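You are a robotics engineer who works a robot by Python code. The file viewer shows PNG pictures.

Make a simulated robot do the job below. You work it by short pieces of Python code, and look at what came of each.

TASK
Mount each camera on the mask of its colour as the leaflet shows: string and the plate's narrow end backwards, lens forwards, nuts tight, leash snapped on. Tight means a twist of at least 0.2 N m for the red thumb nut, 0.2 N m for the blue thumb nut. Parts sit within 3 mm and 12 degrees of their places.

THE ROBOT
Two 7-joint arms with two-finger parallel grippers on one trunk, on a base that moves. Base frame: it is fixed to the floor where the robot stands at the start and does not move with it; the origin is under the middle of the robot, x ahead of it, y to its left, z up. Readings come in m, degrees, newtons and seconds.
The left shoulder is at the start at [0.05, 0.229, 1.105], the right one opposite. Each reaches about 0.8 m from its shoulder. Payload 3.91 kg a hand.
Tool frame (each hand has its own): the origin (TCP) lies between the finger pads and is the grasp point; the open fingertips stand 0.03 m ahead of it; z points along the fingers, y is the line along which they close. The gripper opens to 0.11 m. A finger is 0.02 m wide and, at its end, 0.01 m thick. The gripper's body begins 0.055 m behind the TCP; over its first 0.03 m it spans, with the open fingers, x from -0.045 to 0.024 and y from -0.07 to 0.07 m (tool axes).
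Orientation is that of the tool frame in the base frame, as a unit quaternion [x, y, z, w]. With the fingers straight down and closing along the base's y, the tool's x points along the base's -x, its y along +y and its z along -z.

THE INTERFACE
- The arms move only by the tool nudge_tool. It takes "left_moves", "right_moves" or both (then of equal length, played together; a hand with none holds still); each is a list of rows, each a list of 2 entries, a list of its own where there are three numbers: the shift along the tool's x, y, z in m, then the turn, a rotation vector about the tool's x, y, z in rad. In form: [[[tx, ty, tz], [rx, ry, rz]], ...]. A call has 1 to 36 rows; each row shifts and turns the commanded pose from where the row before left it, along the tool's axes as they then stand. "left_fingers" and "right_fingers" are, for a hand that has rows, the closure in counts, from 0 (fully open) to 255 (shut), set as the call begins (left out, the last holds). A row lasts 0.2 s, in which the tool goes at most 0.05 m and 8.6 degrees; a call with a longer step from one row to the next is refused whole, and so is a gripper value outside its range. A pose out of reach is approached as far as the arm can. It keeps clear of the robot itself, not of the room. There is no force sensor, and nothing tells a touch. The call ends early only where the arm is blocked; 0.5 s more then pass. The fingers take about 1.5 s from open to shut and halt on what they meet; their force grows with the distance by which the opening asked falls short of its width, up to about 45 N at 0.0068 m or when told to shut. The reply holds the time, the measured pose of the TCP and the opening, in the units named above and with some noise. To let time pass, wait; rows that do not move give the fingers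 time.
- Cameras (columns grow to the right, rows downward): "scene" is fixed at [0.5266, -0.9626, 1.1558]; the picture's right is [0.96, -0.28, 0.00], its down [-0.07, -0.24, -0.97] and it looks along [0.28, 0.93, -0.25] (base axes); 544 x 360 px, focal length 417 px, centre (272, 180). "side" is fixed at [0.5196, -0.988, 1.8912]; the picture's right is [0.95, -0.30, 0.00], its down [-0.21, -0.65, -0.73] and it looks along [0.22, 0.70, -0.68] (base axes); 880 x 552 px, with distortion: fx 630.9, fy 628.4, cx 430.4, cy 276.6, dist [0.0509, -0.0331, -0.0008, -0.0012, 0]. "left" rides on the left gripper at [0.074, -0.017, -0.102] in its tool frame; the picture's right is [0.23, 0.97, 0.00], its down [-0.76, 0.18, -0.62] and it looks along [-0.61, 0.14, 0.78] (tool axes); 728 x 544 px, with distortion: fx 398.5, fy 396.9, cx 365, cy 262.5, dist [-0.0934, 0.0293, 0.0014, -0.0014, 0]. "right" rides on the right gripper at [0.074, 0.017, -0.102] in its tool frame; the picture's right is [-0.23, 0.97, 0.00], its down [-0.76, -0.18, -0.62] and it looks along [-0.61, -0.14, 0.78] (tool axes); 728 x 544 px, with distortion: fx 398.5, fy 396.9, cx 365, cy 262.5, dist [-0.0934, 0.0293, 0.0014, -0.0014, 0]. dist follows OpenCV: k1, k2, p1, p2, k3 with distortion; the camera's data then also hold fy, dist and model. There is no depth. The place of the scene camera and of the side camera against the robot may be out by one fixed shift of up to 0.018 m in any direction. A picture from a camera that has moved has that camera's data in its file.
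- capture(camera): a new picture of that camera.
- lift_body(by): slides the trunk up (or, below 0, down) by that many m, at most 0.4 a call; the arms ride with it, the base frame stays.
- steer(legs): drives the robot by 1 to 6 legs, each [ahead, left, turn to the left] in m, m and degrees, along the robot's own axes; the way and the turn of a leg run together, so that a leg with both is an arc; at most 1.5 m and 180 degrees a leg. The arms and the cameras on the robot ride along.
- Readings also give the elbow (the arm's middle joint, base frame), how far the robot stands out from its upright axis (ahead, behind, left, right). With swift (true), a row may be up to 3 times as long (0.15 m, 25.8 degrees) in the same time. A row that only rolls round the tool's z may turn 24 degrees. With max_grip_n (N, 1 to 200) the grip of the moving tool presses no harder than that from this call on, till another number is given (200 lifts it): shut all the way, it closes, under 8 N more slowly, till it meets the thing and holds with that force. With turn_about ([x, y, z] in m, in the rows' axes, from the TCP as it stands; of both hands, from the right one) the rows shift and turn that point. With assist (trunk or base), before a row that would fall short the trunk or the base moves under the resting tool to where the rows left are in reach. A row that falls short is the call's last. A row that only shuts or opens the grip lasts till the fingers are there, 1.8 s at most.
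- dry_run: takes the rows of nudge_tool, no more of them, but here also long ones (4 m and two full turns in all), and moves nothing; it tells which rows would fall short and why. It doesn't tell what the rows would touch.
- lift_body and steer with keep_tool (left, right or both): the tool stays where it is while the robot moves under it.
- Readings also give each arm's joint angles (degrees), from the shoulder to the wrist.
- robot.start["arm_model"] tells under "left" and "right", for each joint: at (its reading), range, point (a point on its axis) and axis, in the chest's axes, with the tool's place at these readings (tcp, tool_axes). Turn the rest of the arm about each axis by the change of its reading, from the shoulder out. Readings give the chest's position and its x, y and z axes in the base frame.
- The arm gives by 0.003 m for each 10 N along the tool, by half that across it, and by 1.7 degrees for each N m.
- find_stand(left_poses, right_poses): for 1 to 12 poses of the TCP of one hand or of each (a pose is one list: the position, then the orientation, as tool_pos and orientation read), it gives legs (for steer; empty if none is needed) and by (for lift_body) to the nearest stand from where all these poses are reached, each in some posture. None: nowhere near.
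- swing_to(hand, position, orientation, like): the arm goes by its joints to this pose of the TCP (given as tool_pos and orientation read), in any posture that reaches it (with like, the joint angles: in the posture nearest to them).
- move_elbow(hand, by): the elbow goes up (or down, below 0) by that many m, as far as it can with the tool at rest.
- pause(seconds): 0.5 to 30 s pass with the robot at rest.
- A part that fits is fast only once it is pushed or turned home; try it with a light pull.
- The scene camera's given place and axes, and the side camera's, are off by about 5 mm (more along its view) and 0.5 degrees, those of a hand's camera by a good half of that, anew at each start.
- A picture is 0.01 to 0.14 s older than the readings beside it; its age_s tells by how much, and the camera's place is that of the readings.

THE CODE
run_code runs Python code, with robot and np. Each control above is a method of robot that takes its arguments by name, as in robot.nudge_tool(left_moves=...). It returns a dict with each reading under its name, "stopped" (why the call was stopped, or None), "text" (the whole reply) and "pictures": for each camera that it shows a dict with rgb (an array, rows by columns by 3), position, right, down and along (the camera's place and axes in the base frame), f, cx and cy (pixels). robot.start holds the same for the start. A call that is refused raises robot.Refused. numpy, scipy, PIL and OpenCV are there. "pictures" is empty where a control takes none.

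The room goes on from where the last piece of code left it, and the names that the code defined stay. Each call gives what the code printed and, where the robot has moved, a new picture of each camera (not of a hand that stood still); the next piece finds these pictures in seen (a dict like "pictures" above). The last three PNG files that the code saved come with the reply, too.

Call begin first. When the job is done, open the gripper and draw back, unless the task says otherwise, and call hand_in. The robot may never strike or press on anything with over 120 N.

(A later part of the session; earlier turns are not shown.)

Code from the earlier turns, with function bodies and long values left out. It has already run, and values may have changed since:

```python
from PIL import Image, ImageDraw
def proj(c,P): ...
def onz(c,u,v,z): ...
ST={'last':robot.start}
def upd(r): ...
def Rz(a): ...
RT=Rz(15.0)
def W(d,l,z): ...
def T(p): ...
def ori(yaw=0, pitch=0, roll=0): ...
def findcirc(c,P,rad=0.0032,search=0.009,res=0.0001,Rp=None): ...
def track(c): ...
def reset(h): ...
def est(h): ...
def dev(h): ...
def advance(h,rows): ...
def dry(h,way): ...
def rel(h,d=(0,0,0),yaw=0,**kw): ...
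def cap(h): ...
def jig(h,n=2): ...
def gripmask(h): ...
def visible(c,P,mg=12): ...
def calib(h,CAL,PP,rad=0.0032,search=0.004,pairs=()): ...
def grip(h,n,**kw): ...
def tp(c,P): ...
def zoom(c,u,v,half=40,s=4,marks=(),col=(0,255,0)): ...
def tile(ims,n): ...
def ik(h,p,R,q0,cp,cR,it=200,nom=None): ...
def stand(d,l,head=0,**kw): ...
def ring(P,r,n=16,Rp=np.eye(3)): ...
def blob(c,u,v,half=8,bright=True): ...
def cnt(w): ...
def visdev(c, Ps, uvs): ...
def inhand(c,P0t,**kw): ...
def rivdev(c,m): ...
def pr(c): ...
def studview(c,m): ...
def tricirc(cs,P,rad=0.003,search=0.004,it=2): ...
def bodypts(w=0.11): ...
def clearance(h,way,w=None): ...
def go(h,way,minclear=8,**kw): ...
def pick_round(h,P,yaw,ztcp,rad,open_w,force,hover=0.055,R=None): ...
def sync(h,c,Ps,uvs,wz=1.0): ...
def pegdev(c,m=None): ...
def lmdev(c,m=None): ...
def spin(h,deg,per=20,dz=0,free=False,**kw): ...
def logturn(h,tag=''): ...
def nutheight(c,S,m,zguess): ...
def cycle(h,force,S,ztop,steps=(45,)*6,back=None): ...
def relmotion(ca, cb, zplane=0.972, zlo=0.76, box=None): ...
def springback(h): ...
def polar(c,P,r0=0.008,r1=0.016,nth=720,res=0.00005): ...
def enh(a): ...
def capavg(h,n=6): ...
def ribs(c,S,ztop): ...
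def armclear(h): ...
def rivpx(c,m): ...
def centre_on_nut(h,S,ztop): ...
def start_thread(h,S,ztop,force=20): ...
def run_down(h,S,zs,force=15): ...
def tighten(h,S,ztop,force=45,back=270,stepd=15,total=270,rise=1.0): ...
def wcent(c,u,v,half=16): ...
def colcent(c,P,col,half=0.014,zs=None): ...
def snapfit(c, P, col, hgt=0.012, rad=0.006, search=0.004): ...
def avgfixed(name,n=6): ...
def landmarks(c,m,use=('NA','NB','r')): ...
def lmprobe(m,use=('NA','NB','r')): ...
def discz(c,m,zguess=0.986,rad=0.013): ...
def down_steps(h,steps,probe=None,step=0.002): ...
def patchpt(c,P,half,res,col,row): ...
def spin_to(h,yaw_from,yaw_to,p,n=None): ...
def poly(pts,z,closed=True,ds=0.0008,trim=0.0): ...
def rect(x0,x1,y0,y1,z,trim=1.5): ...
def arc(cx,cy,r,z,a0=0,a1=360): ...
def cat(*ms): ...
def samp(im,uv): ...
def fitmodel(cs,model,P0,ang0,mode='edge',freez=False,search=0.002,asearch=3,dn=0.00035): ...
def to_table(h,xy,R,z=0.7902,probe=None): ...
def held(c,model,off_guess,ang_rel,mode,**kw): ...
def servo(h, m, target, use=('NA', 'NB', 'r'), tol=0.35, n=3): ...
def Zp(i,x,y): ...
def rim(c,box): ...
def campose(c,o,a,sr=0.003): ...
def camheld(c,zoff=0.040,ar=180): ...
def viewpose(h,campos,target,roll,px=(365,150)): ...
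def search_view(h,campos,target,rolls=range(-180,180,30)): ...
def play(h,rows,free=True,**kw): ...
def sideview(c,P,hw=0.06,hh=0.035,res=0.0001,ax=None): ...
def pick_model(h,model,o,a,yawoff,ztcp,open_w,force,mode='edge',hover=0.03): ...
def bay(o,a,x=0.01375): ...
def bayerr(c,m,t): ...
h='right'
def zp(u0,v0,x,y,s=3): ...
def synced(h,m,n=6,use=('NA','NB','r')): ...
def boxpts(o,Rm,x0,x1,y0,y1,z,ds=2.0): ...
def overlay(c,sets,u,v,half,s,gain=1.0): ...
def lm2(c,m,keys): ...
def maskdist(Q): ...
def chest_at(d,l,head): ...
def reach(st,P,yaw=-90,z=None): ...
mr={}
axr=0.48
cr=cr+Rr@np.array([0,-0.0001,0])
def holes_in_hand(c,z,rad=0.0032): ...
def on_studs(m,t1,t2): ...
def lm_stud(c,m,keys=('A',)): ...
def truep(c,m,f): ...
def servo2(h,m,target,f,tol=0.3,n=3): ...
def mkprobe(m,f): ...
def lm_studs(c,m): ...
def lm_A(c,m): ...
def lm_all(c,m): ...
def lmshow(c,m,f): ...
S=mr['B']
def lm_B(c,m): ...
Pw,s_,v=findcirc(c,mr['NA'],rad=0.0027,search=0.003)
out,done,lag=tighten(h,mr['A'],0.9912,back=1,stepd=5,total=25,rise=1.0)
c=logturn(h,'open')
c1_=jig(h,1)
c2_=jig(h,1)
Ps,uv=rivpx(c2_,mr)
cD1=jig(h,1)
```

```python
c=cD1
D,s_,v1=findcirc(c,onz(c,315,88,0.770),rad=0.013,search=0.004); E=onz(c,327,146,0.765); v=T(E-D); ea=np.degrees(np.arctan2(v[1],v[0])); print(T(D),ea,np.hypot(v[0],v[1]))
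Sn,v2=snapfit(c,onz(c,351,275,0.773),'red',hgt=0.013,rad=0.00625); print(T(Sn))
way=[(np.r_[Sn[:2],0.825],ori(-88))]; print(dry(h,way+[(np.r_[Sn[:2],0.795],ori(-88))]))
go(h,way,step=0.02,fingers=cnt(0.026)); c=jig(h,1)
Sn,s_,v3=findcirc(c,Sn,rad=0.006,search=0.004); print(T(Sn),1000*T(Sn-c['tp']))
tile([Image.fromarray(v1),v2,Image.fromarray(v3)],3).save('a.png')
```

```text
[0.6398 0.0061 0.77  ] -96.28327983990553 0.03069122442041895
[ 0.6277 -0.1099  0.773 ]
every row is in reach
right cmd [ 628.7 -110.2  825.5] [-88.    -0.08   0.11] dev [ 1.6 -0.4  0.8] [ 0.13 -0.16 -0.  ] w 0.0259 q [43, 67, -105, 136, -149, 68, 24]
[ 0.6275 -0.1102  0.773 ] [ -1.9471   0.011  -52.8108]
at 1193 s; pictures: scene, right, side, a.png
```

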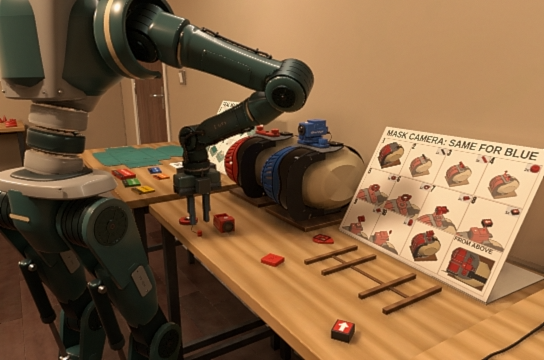

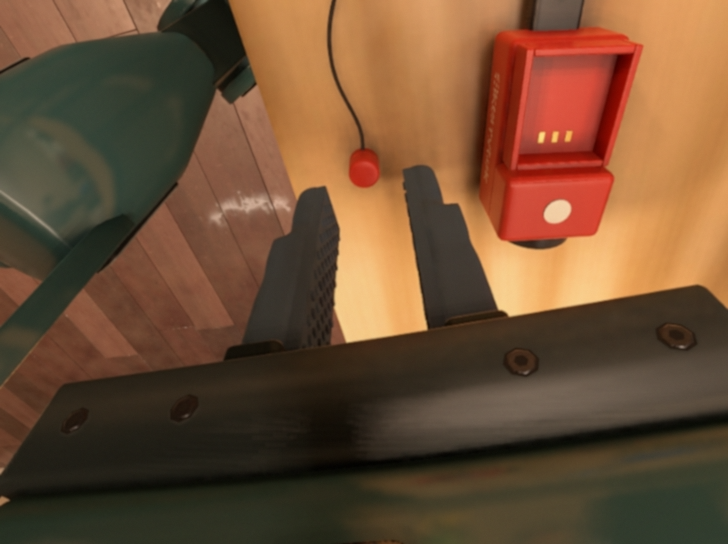

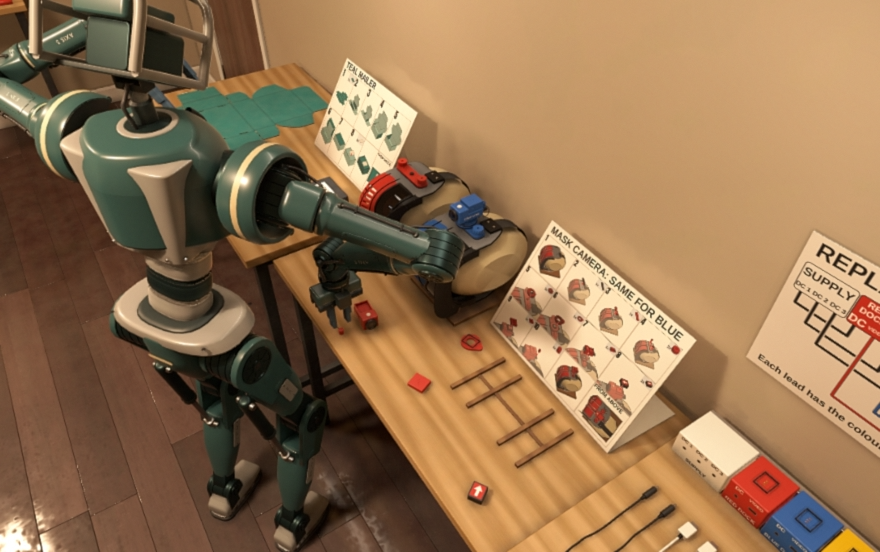

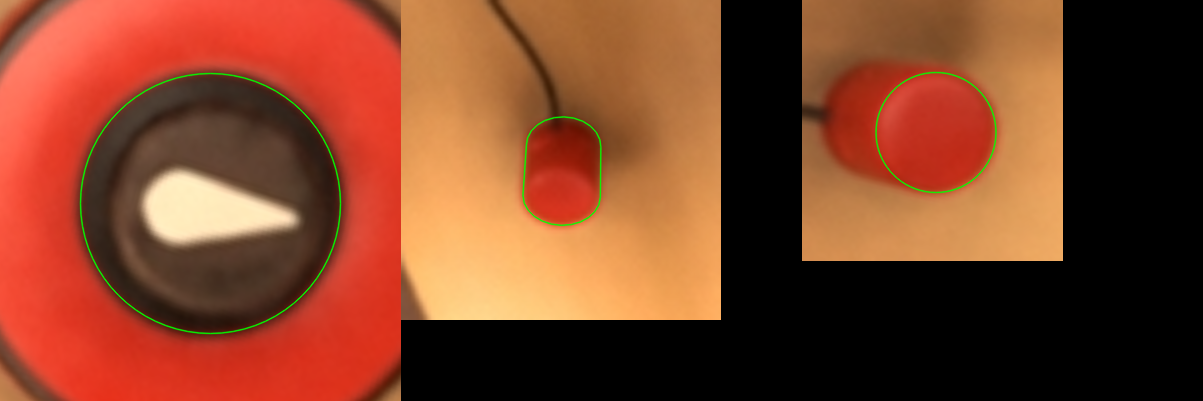

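```python
ea=-96.0; R=ori(ea)
go(h,(np.r_[Sn[:2],0.803],R),step=0.008,check=False,quiet=True); c=jig(h,1)
Sn,s_,v3=findcirc(c,Sn,rad=0.006,search=0.003); print(1000*T(Sn-c['tp']))
go(h,(np.r_[Sn[:2],0.795],R),step=0.004,check=False,free=False)
print(grip(h,255,max_grip_n=15)); rel(h,(0,0,6),step=0.003,quiet=True); rel(h,(3,5,22),step=0.01,quiet=True); c=cap(h)
ts,v=inhand(c,[0,0,0.022],rad=0.006,search=0.003); print(1000*ts)
Q=D+RT@Rz(ea-45)@np.array([0.018,0,0]); R2=ori(ea+135); p=Q-R2@ts
go(h,[(W(0.636,-0.05,0.828),ori(ea+60)),(np.r_[p[:2],0.828],R2)],step=0.015); c=jig(h,1); print(armclear(h))
D2,s_,v1=findcirc(c,D,rad=0.013,search=0.003); print(1000*T(D2-D))
tile([Image.fromarray(v),Image.fromarray(v1)],2).save('a.png')
```

```text
[  0.3583  -0.7104 -29.5119]
right cmd [ 627.9 -110.6  795. ] [-96.  -0.   0.] dev [-0.  -0.4  0.1] [-0.19 -0.13  0.24] w 0.0259 q [41, 64, -107, 131, -152, 65, 33]
0.0122
[ 1.35 -0.35 22.  ]
right cmd [626.9  -4.1 826.6] [38.91  0.23 -0.  ] dev [ 0.1  0.  -0.6] [ 0.02 -0.02 -0.01] w 0.0122 q [71, 38, -126, 127, -135, 65, -82]
(array([ 0.81 , -0.198,  1.155]), 93)
[ 0.1  -1.45  0.  ]
at 1204 s; pictures: scene, right, side, a.png
```

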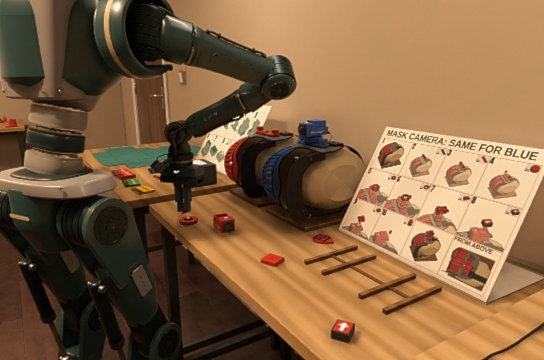

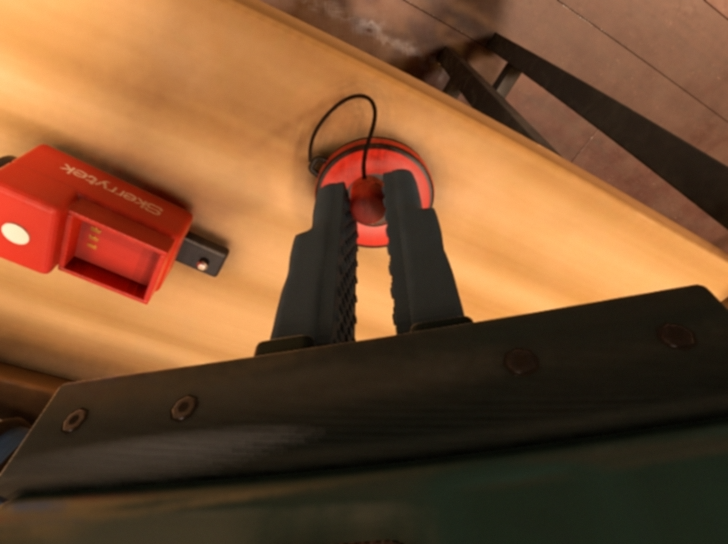

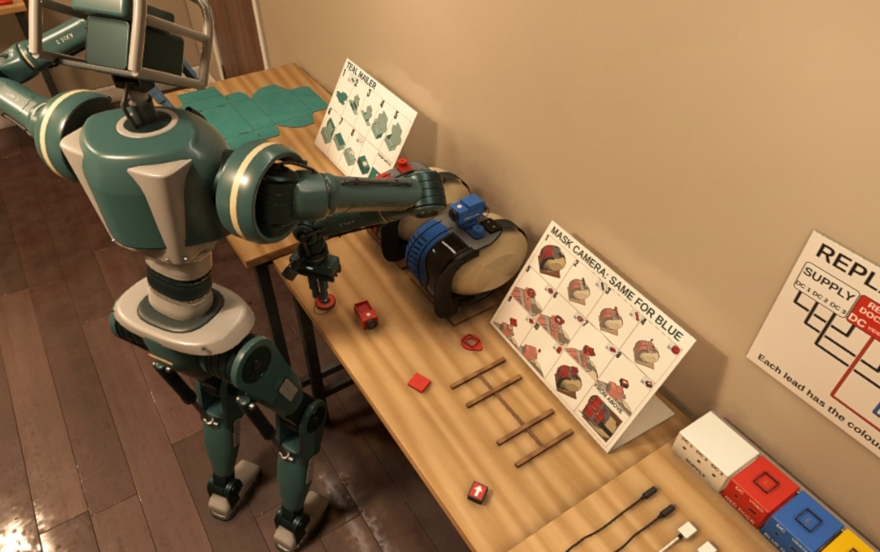

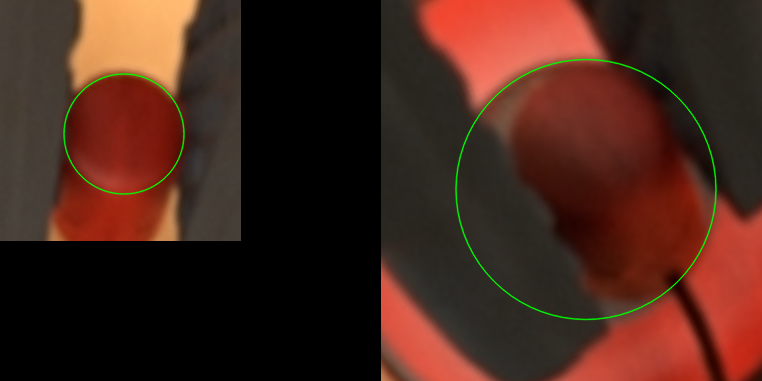

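```python
for rad in(0.0225,0.023,0.0235,0.024):
    a1,s1,_=findcirc(cD1,D,rad=rad,search=0.002,res=0.0002); a2,s2,_=findcirc(c,D,rad=rad,search=0.003,res=0.0002); print(rad,(1000*T(a1-D)).round(1),round(s1,3),(1000*T(a2-D)).round(1),round(s2,3))
S_=[(ring(D,0.0235,48),'lime'),(ring(Q,0.00625,24),'yellow')]
tile([overlay(cD1,S_,315,88,70,5),overlay(c,S_,372,190,70,5)],2).save('a.png')
```

```text
0.0225 [-2.5 -2.5  0. ] 0.262 [-2.4 -2.9  0. ] 0.214
0.023 [-2.4 -2.   0. ] 0.269 [-3.2 -0.5  0. ] 0.219
0.0235 [-2.2 -1.5  0. ] 0.273 [ 2.6 -3.1  0. ] 0.234
0.024 [-2.  -0.9  0. ] 0.278 [ 3.1 -3.   0. ] 0.238
at 1204 s; pictures: a.png
```

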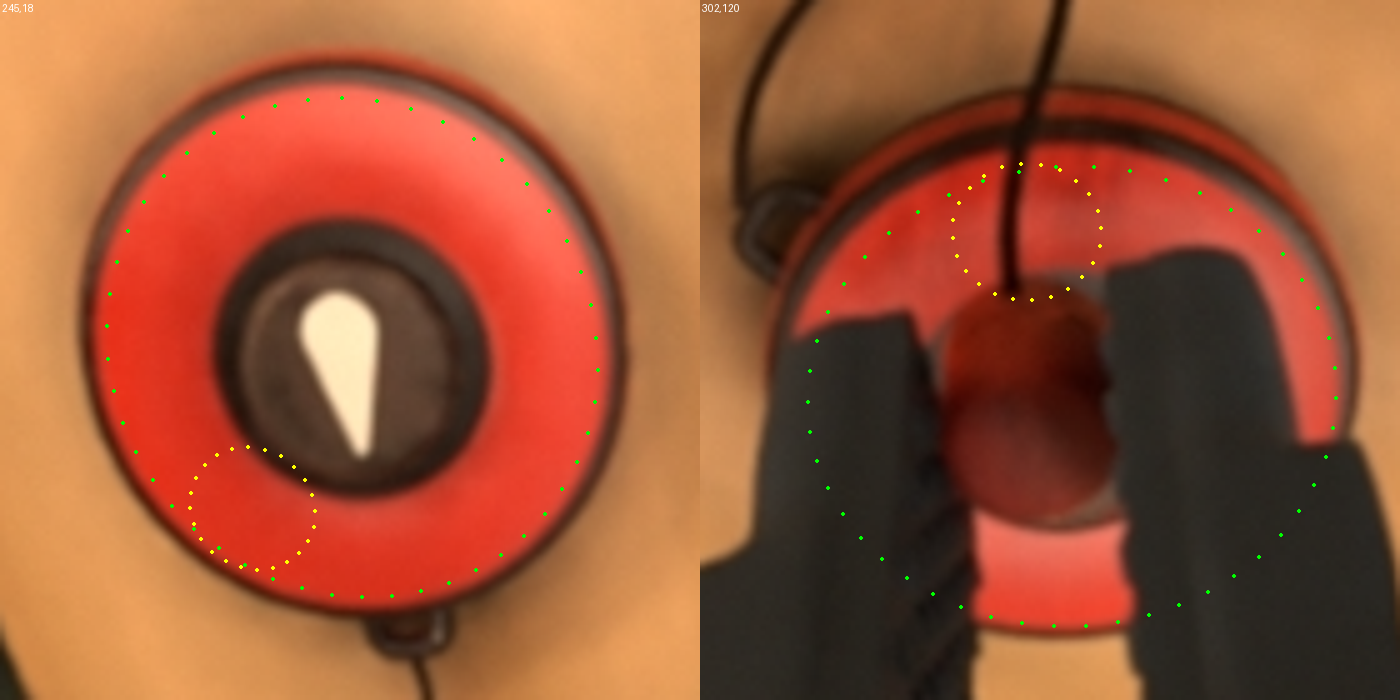

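```python
p=p+R2@np.array([0.0015,-0.0008,0])
go(h,(np.r_[p[:2],0.809],R2),step=0.006,check=False); c=jig(h,1)
c=down_steps(h,[1.5,1.2,0.8,0.7,0.6])
zoom(c,372,200,80,5).save('a.png')
```

```text
right cmd [626.1  -5.4 808.9] [39.05  0.02 -0.01] dev [ 0.3  1.4 -0.5] [ 0.02 -0.09  0.21] w 0.0122 q [69, 37, -127, 124, -137, 64, -83]
z 807.5 dev [ 0.3 -0.1  1.8] rot [ 0.03 -0.06  0.1 ] w 0.0122 
z 806.3 dev [-0.4  0.6  1. ] rot [ 0.03 -0.06  0.1 ] w 0.0122 
z 805.5 dev [0.  0.3 1. ] rot [ 0.03 -0.06  0.1 ] w 0.0122 
z 804.8 dev [-1.1  0.1 -0.3] rot [ 0.03 -0.06  0.1 ] w 0.0122 
z 804.2 dev [-0.5  0.2  0.3] rot [ 0.03 -0.06  0.1 ] w 0.0122
at 1208 s; pictures: scene, right, side, a.png
```

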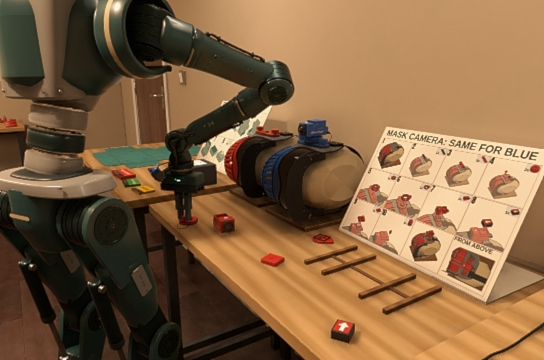

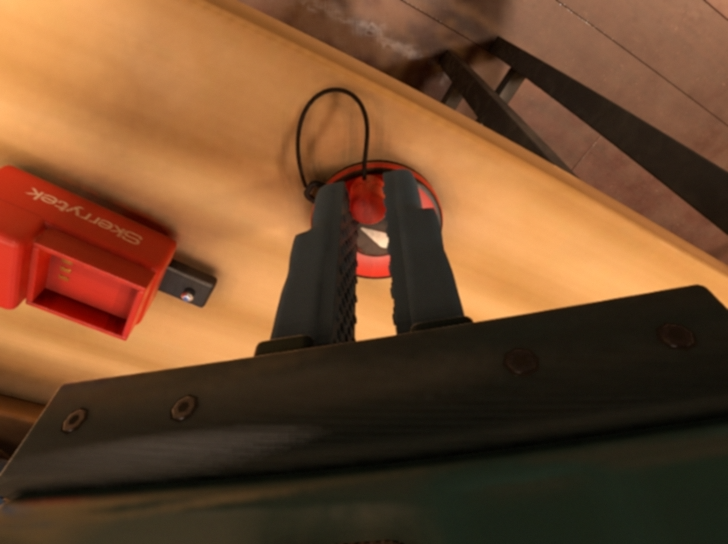

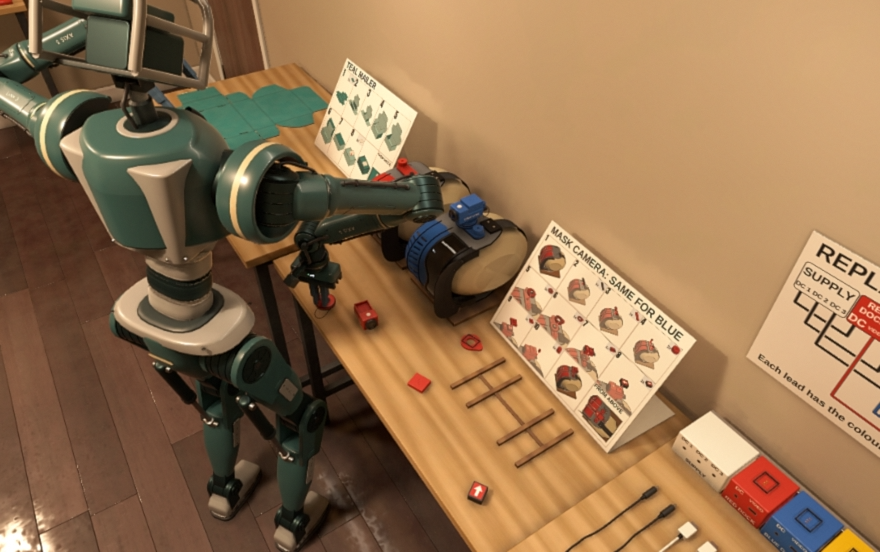

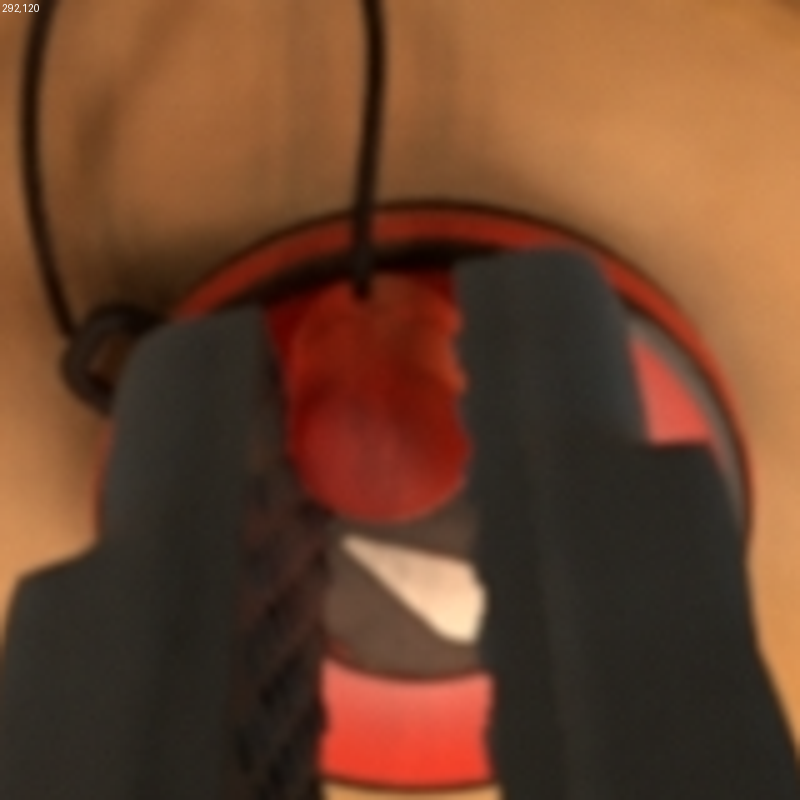

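```python
c=down_steps(h,[0.5])
print(grip(h,cnt(0.026))); rel(h,(0,0,16),step=0.004,quiet=True,free=False); reset(h); rel(h,(0,0,14),step=0.008,quiet=True)
R=ori(ea-45)
go(h,[(np.r_[D[:2],0.835],ori(-50)),(np.r_[D[:2],0.835],R)],step=0.01,fingers=cnt(0.068)); c=jig(h,1); cD2=c
D2,s_,v1=findcirc(c,D,rad=0.013,search=0.003); print(1000*T(D2-D))
St,s_,v2=findcirc(c,Q+[0,0,0.013],rad=0.006,search=0.004); print(1000*T(St-D2),np.linalg.norm((St-D2)[:2]))
tile([Image.fromarray(v1),Image.fromarray(v2),zoom(c,364,180,80,3)],3).save('a.png')
```

```text
z 803.7 dev [ 0.5  0.6 -0.1] rot [ 0.03 -0.06  0.1 ] w 0.0122 
0.0263
right cmd [639.1   5.1 834.1] [-141.      0.43   -0.1 ] dev [-0.2 -0.3 -0.3] [-0.01  0.02  0.  ] w 0.0679 q [38, 46, -86, 127, -138, 85, 75]
[ 0.5 -0.2  0. ]
[-15.4386 -11.7778  13.    ] 0.01941821334529694
at 1218 s; pictures: scene, right, side, a.png
```

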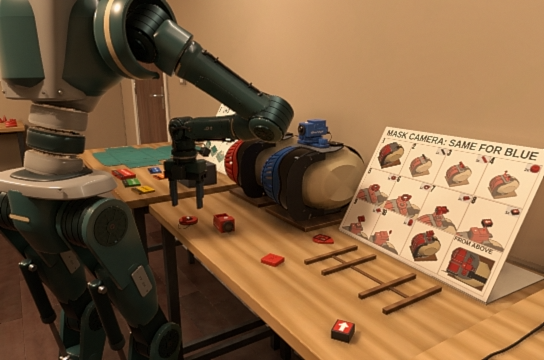

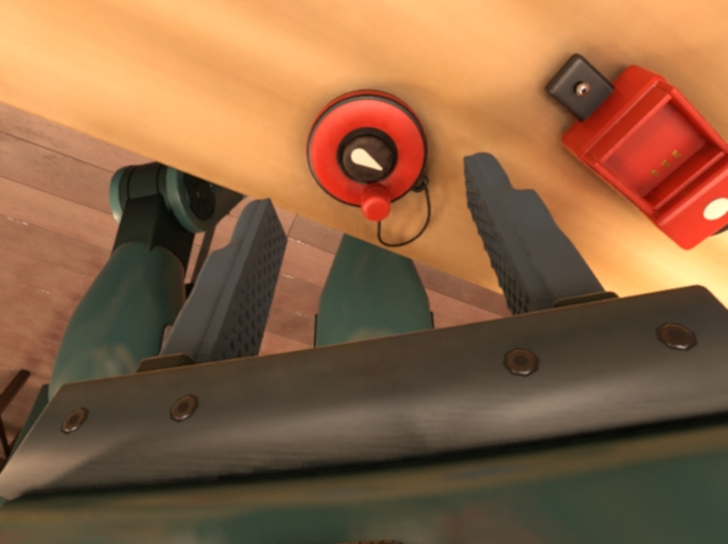

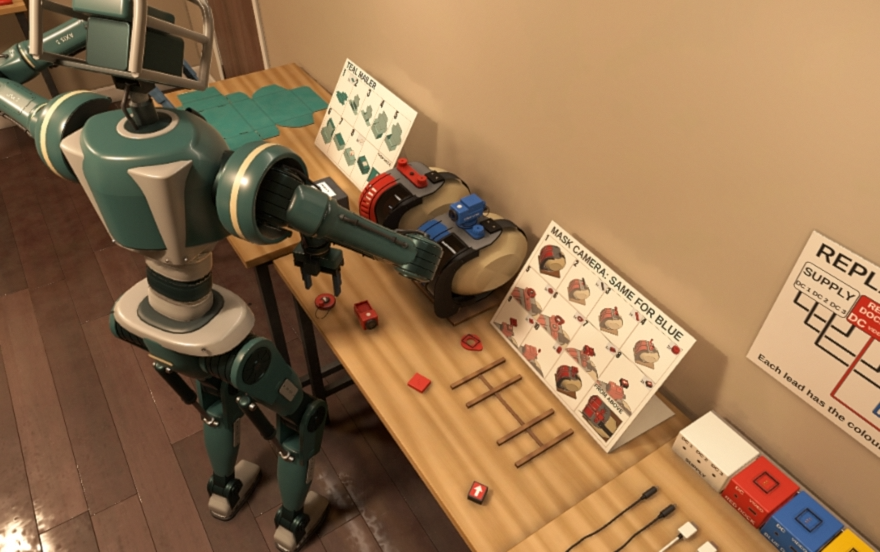

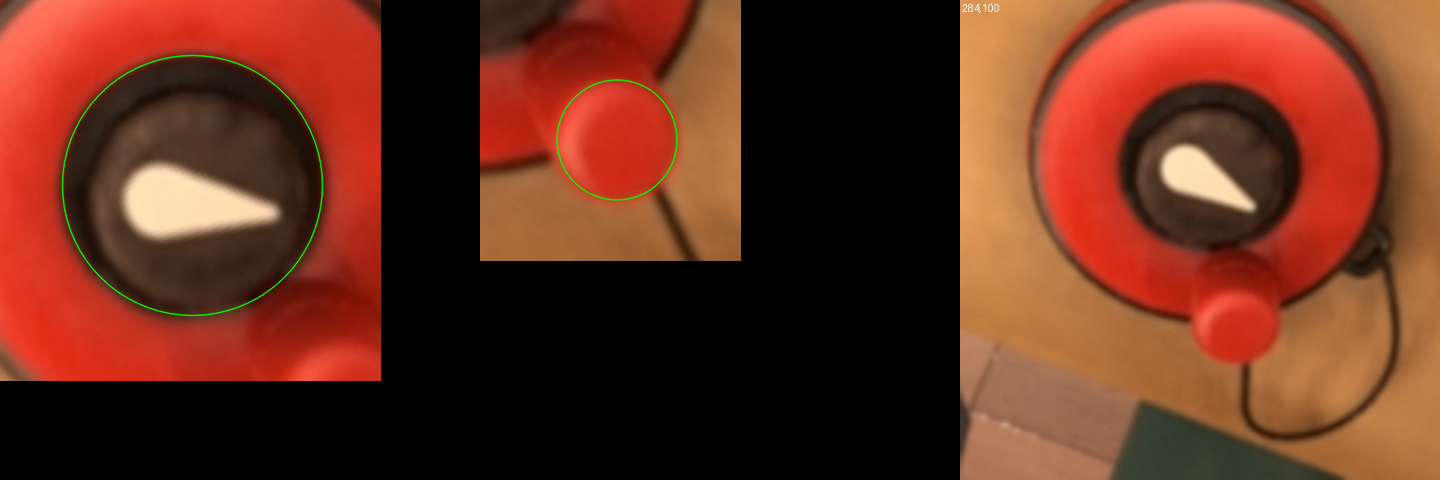

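```python
print(armclear(h))
if armclear(h)[1]<110: upd(robot.move_elbow(hand=h,by=0.08)); reset(h); print(armclear(h),ST['last']['right_joint angles']); c=jig(h,2)
ea=-95.8; R=ori(ea-45)
go(h,(np.r_[D2[:2],0.803],R),step=0.008,check=False); c=jig(h,1)
D3,s_,v1=findcirc(c,D2,rad=0.013,search=0.003); print(1000*T(D3-c['tp']))
go(h,(np.r_[D3[:2],0.7922],R),step=0.004,check=False,free=False); print(armclear(h))
print(grip(h,255,max_grip_n=30)); rel(h,(0,0,4),step=0.002,quiet=True); rel(h,(0,0,26),step=0.006,quiet=True); c=jig(h,1)
td,v=inhand(c,[0,0,0.0222],rad=0.013,search=0.003); print(1000*td)
tile([Image.fromarray(v),zoom(c,364,210,80,4)],2).save('a.png')
```

```text
(array([ 0.748, -0.273,  1.067]), 93)
(array([ 0.808, -0.211,  1.151]), 95) [69.3, 40.5, -120.2, 126.6, -131.2, 67.7, 91.8]
right cmd [640.3   6.  802.7] [-140.81    0.05    0.06] dev [-0.1  0.3 -1.4] [-0.4   0.01 -0.04] w 0.0679 q [65, 39, -121, 121, -134, 65, 91]
[ -0.1547   1.2874 -32.6511]
right cmd [640.    6.5 792.2] [-140.8   -0.     0. ] dev [-0.6 -0.3 -1.2] [ 0.05 -0.22 -0.2 ] w 0.0679 q [64, 38, -122, 119, -136, 64, 92]
(array([ 0.8  , -0.203,  1.127]), 84)
0.0515
[-0.175  0.4   22.2  ]
at 1230 s; pictures: scene, right, side, a.png
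```

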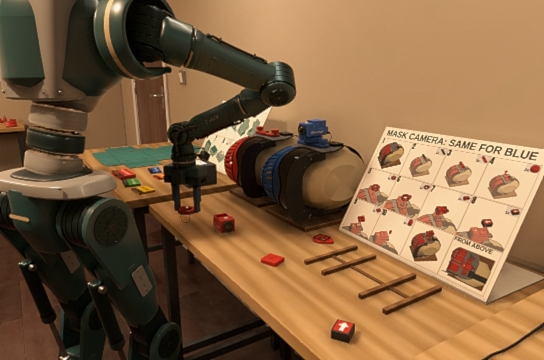

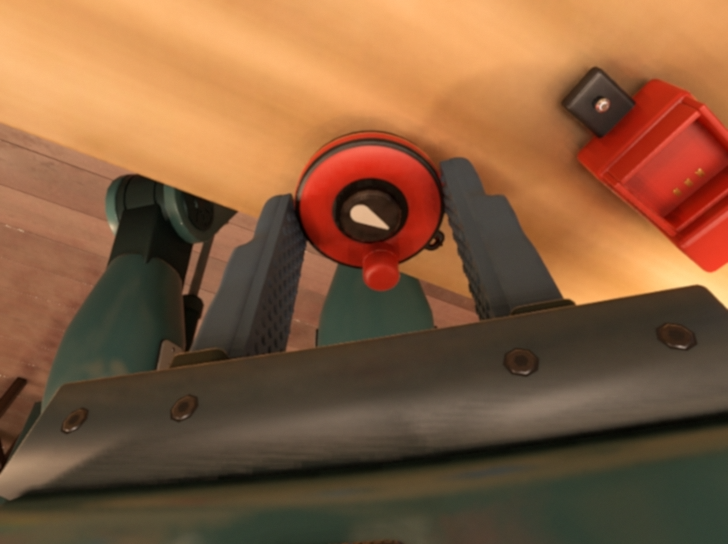

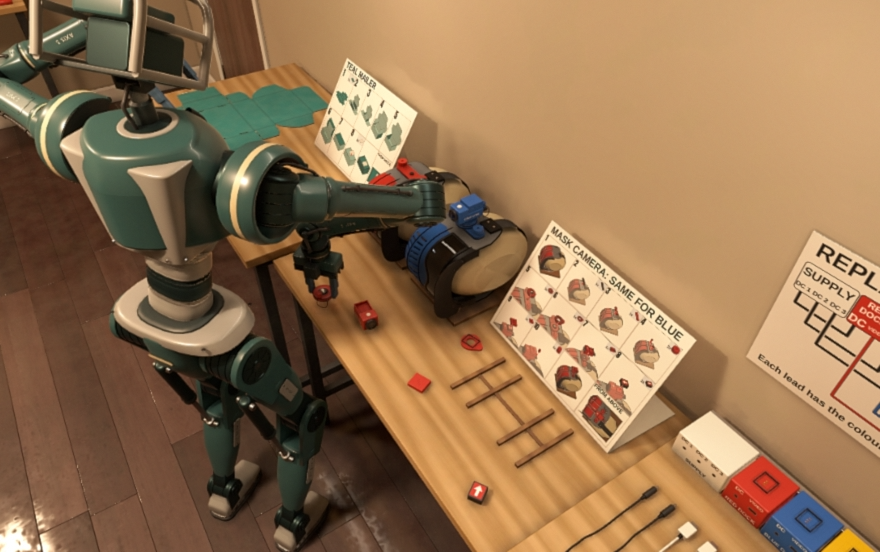

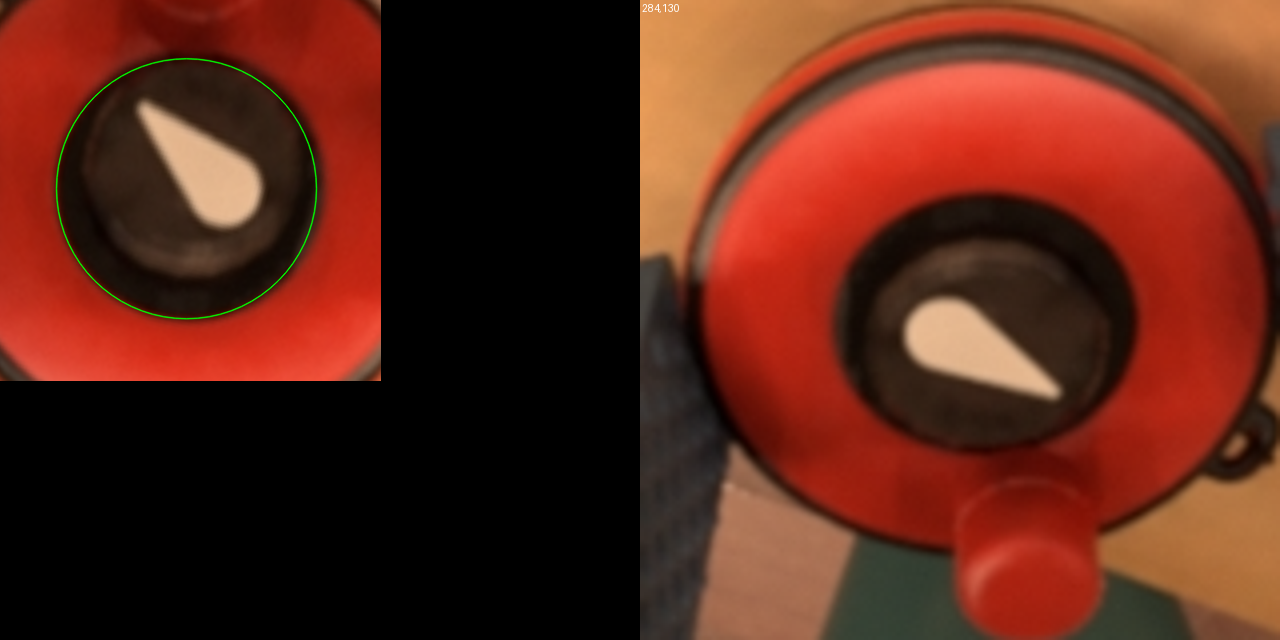

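```python
Rf=ori(axr-44); p=cr-Rf@td
way=[(W(0.68,0.02,0.88),ori(-135)),(W(0.73,0.06,1.07),ori(-90)),(W(0.90,0.11,1.10),ori(-55)),(np.r_[(p+W(0.025,0,0))[:2],1.085],Rf),(np.r_[(p+W(0.025,0,0))[:2],1.035],Rf),(np.r_[p[:2],1.033],Rf)]
go(h,way,step=0.014,rstep=5); c=jig(h,1); print(armclear(h))
Ps,uv=landmarks(c,mr); print(len(Ps)); td,v=inhand(c,td,rad=0.013,search=0.002); print(1000*td)
tile([zoom(c,*u,15,6,[u]) for u in uv],6).save('a.png')
```

```text
right cmd [ 965.3  111.3 1034.6] [-43.49  -0.18  -0.16] dev [-0.   0.1  0.2] [0.   0.02 0.  ] w 0.0515 q [95, 32, -103, 66, -82, 82, -71]
(array([ 0.825, -0.151,  1.262]), 155)
4
[-0.025  0.3   22.2  ]
at 1242 s; pictures: scene, right, side, a.png
```

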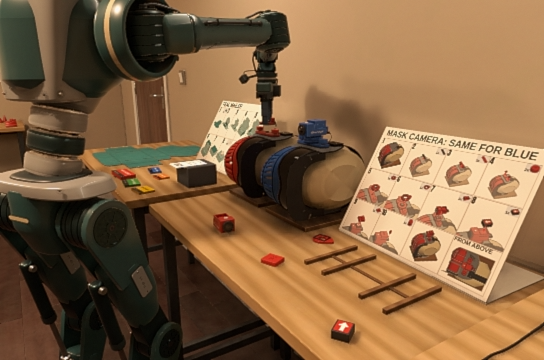

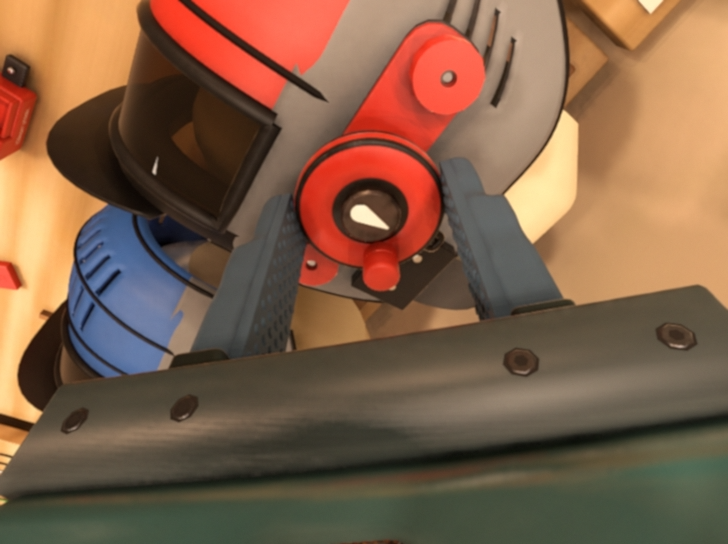

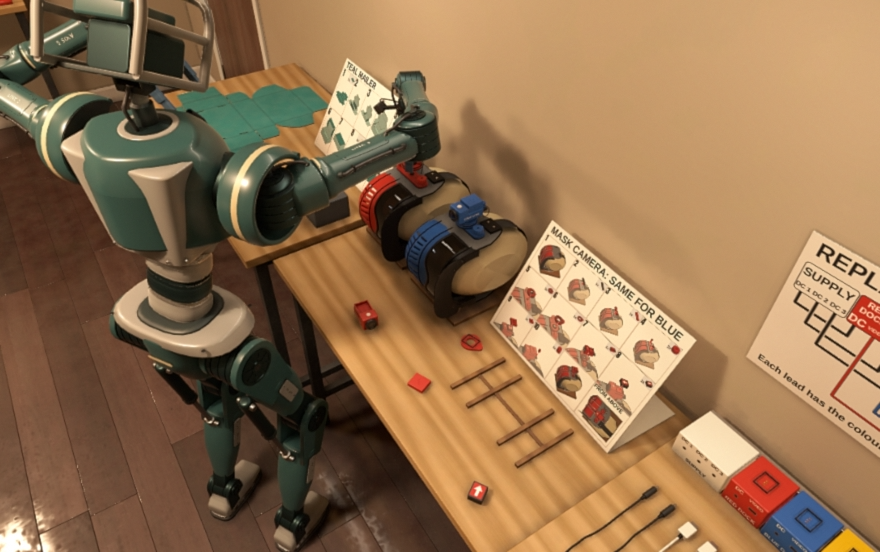

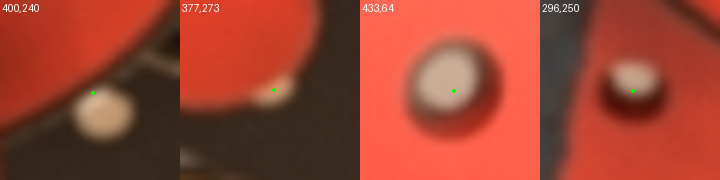

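```python
for rad in(0.0047,0.005,0.0055,0.006):
    P,e,vs=tricirc([c1_,c2_],np.r_[cr[:2],0.980],rad=rad,search=0.002); print(rad,1000*T(P-cr),e)
    if rad==0.005: PEG=P; v0=vs
    if rad==0.006: v0+=vs
tile(v0,4).save('a.png')
prn=lmprobe(mr,('NA','NB')); print(prn(c))
```

```text
0.0047 [ -0.8321  -0.0223 -10.7818] [1.2, 1.2]
0.005 [ -0.6433  -0.3528 -11.715 ] [0.2, 0.2]
0.0055 [-0.2447 -0.0337 -9.679 ] [0.2, 0.2]
0.006 [ -0.2975  -0.6505 -10.3975] [0.6, 0.6]
('true', [-0.5, 0.5, 1034.7], 2, 0.3)
at 1242 s; pictures: a.png
```

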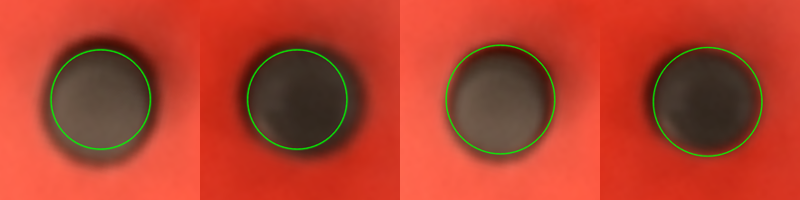

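```python
p=cr+W(-0.0002,0,0)-est(h)[1]@td; print('want',1000*T(p-cr))
go(h,(np.r_[p[:2],1.018],Rf),step=0.005,check=False); c=jig(h,1)
def lm_N(c,m): return landmarks(c,m,('NA','NB'))
c=servo2(h,mr,np.r_[p[:2],1.015],lm_N,n=3,tol=0.35)
c=down_steps(h,[1.5,1.5,1.5,1.5,1,1],prn)
```

```text
want [-0.3167 -0.2024 22.2008]
right cmd [ 965.4  110.4 1017.7] [-43.49   0.07  -0.  ] dev [-0.5  0.8 -1.5] [-0.22 -0.2   0.12] w 0.0515 q [93, 32, -104, 66, -83, 80, -71]
servo err [ 0.69  0.01 -3.25] 2 0.3
servo err [-0.21 -0.64  0.99] 2 0.4
servo err [0.37 0.23 0.18] 2 0.3
z 1013.6 dev [-1.4  0.2 -0.2] rot [-0.19 -0.01 -0.1 ] w 0.0515 ('true', [-0.7, -0.4, 1013.8], 2, 0.6)
z 1012.1 dev [ 0.2 -0.2  0.1] rot [-0.19 -0.01  0.12] w 0.0515 ('true', [-0.3, -0.5, 1012.5], 2, 0.5)
z 1010.6 dev [-0.9  0.1  0.1] rot [-0.03  0.03  0.12] w 0.0515 ('true', [-0.7, -0.1, 1010.4], 2, 0.3)
z 1009.1 dev [-1.  -0.   0.7] rot [ 0.07 -0.02  0.15] w 0.0515 ('true', [-0.9, -0.3, 1009.4], 2, 0.5)
z 1008.1 dev [-0.4  0.6  0.6] rot [ 0.07 -0.02  0.15] w 0.0515 ('true', [-0.7, -0.2, 1008.7], 2, 0.3)
z 1007.1 dev [-0.8 -0.1  0.9] rot [ 0.37 -0.19  0.13] w 0.0515 ('true', [-0.8, -0.4, 1008.5], 2, 0.4)
at 1249 s; pictures: scene, right, side
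```

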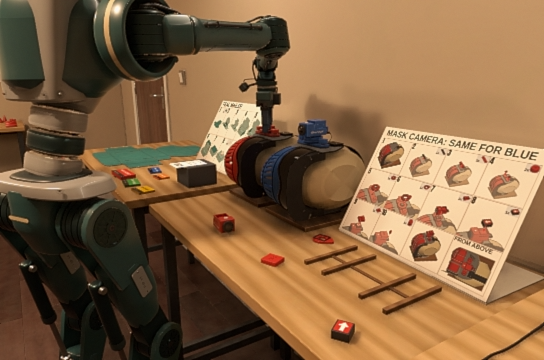

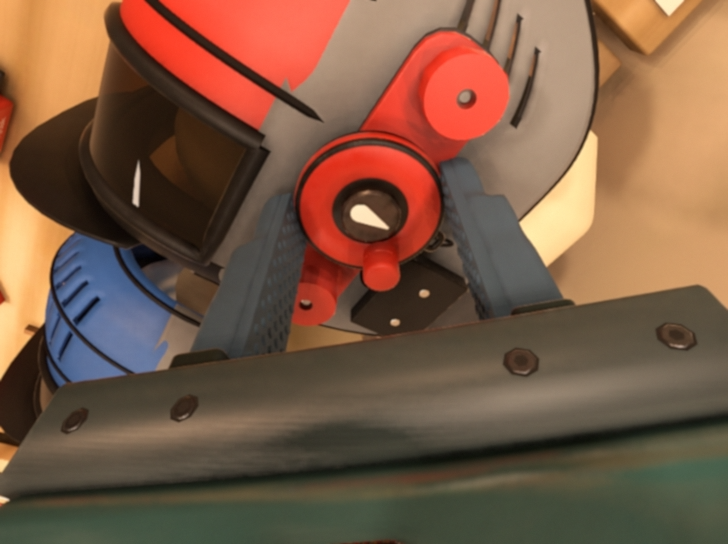

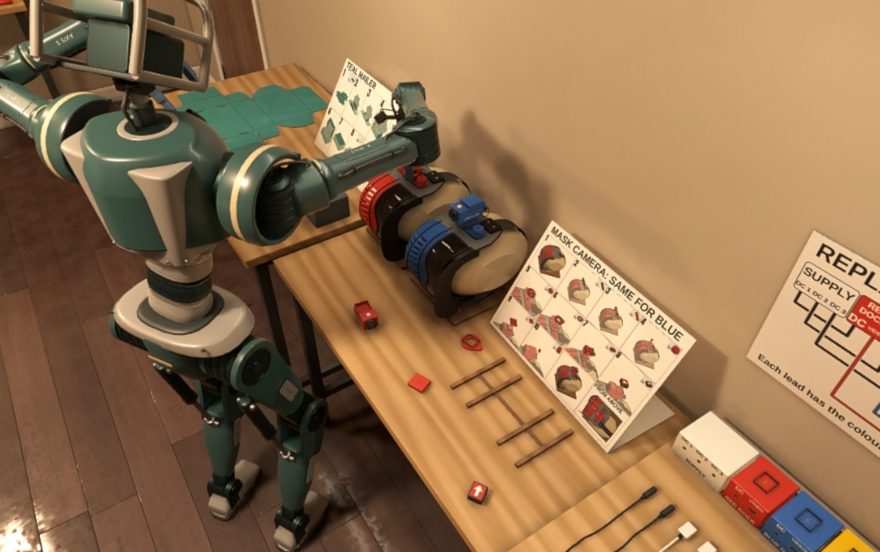

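```python
prr=lmprobe(mr)
c=down_steps(h,[1.2,1.2,1.2,1,1],prr)
c=down_steps(h,[-3,-3,-1.5,-1,-1],prr); print(discz(c,mr))
```

```text
z 1005.9 dev [-0.7 -0.   2.1] rot [ 0.33 -0.04  0.13] w 0.0515 ('true', [-0.6, -0.4, 1007.9], 4, 0.9)
z 1004.7 dev [-1.2  0.4  3. ] rot [ 0.33 -0.04  0.13] w 0.0515 ('true', [-1.2, 0.1, 1008.0], 4, 1.1)
z 1003.5 dev [-1.1  0.4  4.2] rot [0.38 0.06 0.13] w 0.0515 ('true', [-1.2, 0.1, 1008.0], 4, 1.1)
z 1002.5 dev [-1.1  0.4  5.2] rot [ 0.37 -0.19  0.13] w 0.0515 ('true', [-1.2, 0.1, 1007.9], 4, 1.0)
z 1001.5 dev [-1.1  0.4  6.2] rot [ 0.37 -0.19  0.13] w 0.0515 ('true', [-1.2, 0.1, 1007.9], 4, 1.0)
z 1004.5 dev [-1.1  0.4  3.2] rot [ 0.33 -0.04  0.13] w 0.0515 ('true', [-1.2, 0.1, 1008.0], 4, 1.1)
z 1007.5 dev [-1.1  0.4  0.2] rot [0.38 0.06 0.13] w 0.0515 ('true', [-1.2, 0.1, 1008.0], 4, 1.1)
z 1009.0 dev [-1.1  0.3 -1.3] rot [0.38 0.06 0.13] w 0.0515 ('true', [-1.2, 0.1, 1008.0], 4, 1.1)
z 1010.0 dev [-1.1  0.4 -2.3] rot [0.38 0.06 0.13] w 0.0515 ('true', [-1.2, 0.1, 1008.0], 4, 1.1)
z 1011.0 dev [-1.1  0.3 -3.3] rot [0.38 0.06 0.13] w 0.0515 ('true', [-1.1, 0.1, 1008.0], 4, 1.1)
tcp z 1008.0  part z 984.4  side 0.6
at 1254 s; pictures: scene, side
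```

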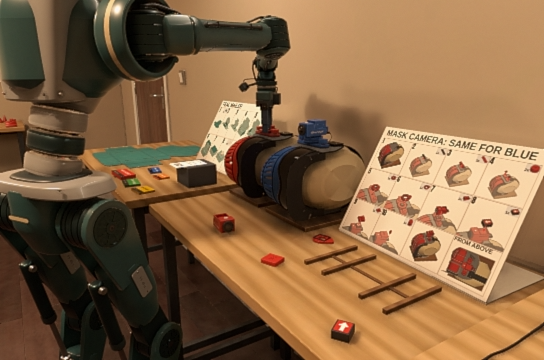

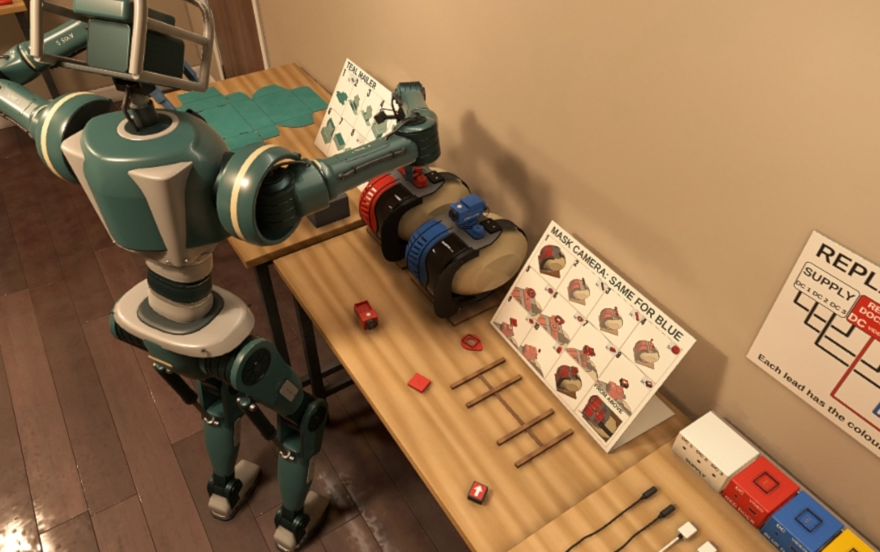

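```python
c=down_steps(h,[3],prr)
print(grip(h,cnt(0.060))); rel(h,(0,0,14),step=0.004,quiet=True,free=False); reset(h); rel(h,(0,0,24),step=0.008,quiet=True); c=jig(h,1)
Ps,uv=lm2(c,mr,['NA','NB','r1']); print(len(Ps)); sync(h,c,Ps,uv); cD3=c
DC,s_,v1=findcirc(c,np.r_[cr[:2],0.9860],rad=0.013,search=0.003); print('disc',1000*T(DC-cr))
St,s_,v2=findcirc(c,np.r_[(cr+RT@Rz(-45)@np.array([0.0194,0,0]))[:2],0.999],rad=0.006,search=0.004); print('snap',1000*T(St-cr))
go(h,(np.r_[St[:2],1.046],ori(-45)),step=0.008,check=False,fingers=cnt(0.024)); c=jig(h,1)
St2,s_,v3=findcirc(c,St,rad=0.006,search=0.003); print(1000*T(St2-c['tp']))
tile([Image.fromarray(v) for v in(v1,v2,v3)],3).save('a.png')
```

```text
z 1008.0 dev [-1.1  0.4 -0.3] rot [0.38 0.06 0.13] w 0.0515 ('true', [-1.1, 0.1, 1008.0], 4, 1.1)
0.0597
3
sync [-0.26  0.54  0.27] res px [-0.  -0.5  0.  -0.1  0.   0.7]
disc [-0.725 -0.05  -2.5  ]
snap [ 13.4929 -14.0179  10.5   ]
right cmd [ 979.5   96.3 1045.9] [-44.98  -0.03  -0.03] dev [ 1.3 -0.5 -0.6] [0.01 0.21 0.08] w 0.027 q [96, 33, -102, 65, -82, 84, -73]
[ -0.1698   0.5369 -46.889 ]
at 1261 s; pictures: scene, right, side, a.png
```

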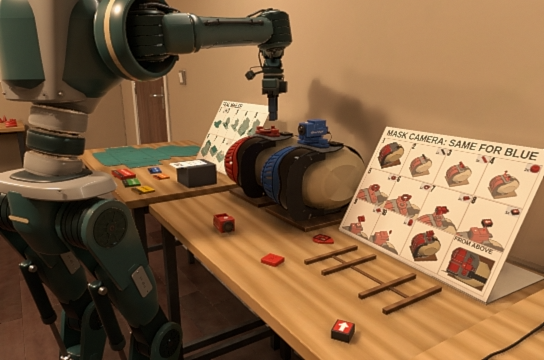

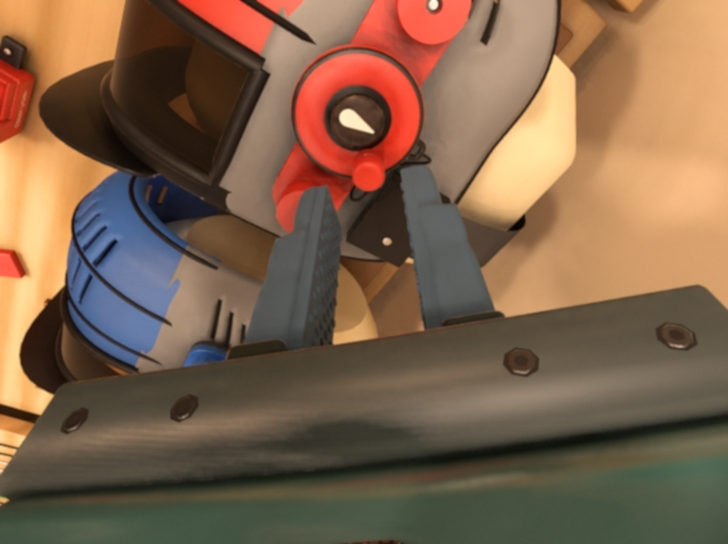

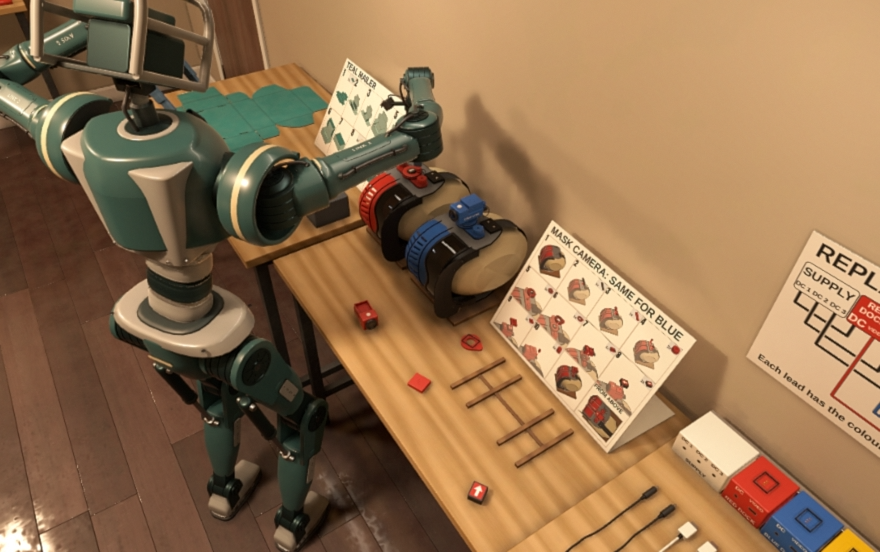

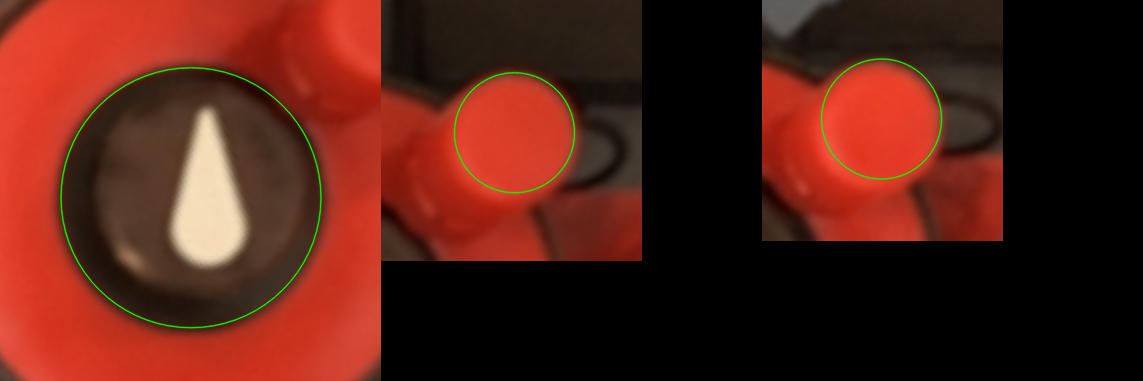

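```python
go(h,(np.r_[St2[:2],1.0218],ori(-45)),step=0.005,check=False,free=False); c=cap(h)
print(1000*T(findcirc(c,St,rad=0.006,search=0.003)[0]-c['tp']))
print(grip(h,255,max_grip_n=15)); rel(h,(0,0,5),step=0.0025,quiet=True); rel(h,(0,0,5),step=0.005,quiet=True); c=cap(h)
ts,v=inhand(c,[0,0,0.0228],rad=0.006,search=0.003); print(1000*ts)
BK=(mr['r1']+mr['r2'])/2+W(-0.001,0,0); R=ori(-90); p=BK-R@ts
go(h,[(np.r_[p[:2],1.032],R),(np.r_[p[:2],1.018],R)],step=0.007,check=False); c=jig(h,1)
Ps,uv=lm2(c,mr,['r1','NB']); print(len(Ps),[(1000*T(onz(c,*u,P[2])-P)).round(1) for P,u in zip(Ps,uv)])
zoom(c,364,190,100,4,proj(c,np.array([mr['r1'],mr['r2']]))).save('a.png')
```

```text
right cmd [ 979.5   96.5 1021.8] [-45.  -0.   0.] dev [ 0.3 -0.9 -1.1] [0.02 0.26 0.09] w 0.0246 q [93, 33, -102, 64, -83, 82, -73]
[ -0.6869   0.5878 -21.8294]
0.0123
[ 1.15 -0.65 22.8 ]
right cmd [1012.    71.3 1018. ] [-90.03  -0.09   0.01] dev [-0.1 -0.1 -0.1] [ 0.07 -0.01 -0.02] w 0.0123 q [94, 34, -105, 58, -80, 80, -35]
2 [array([-0.2,  0.6,  0. ]), array([-0.2,  0.4,  0. ])]
at 1269 s; pictures: scene, right, side, a.png
```

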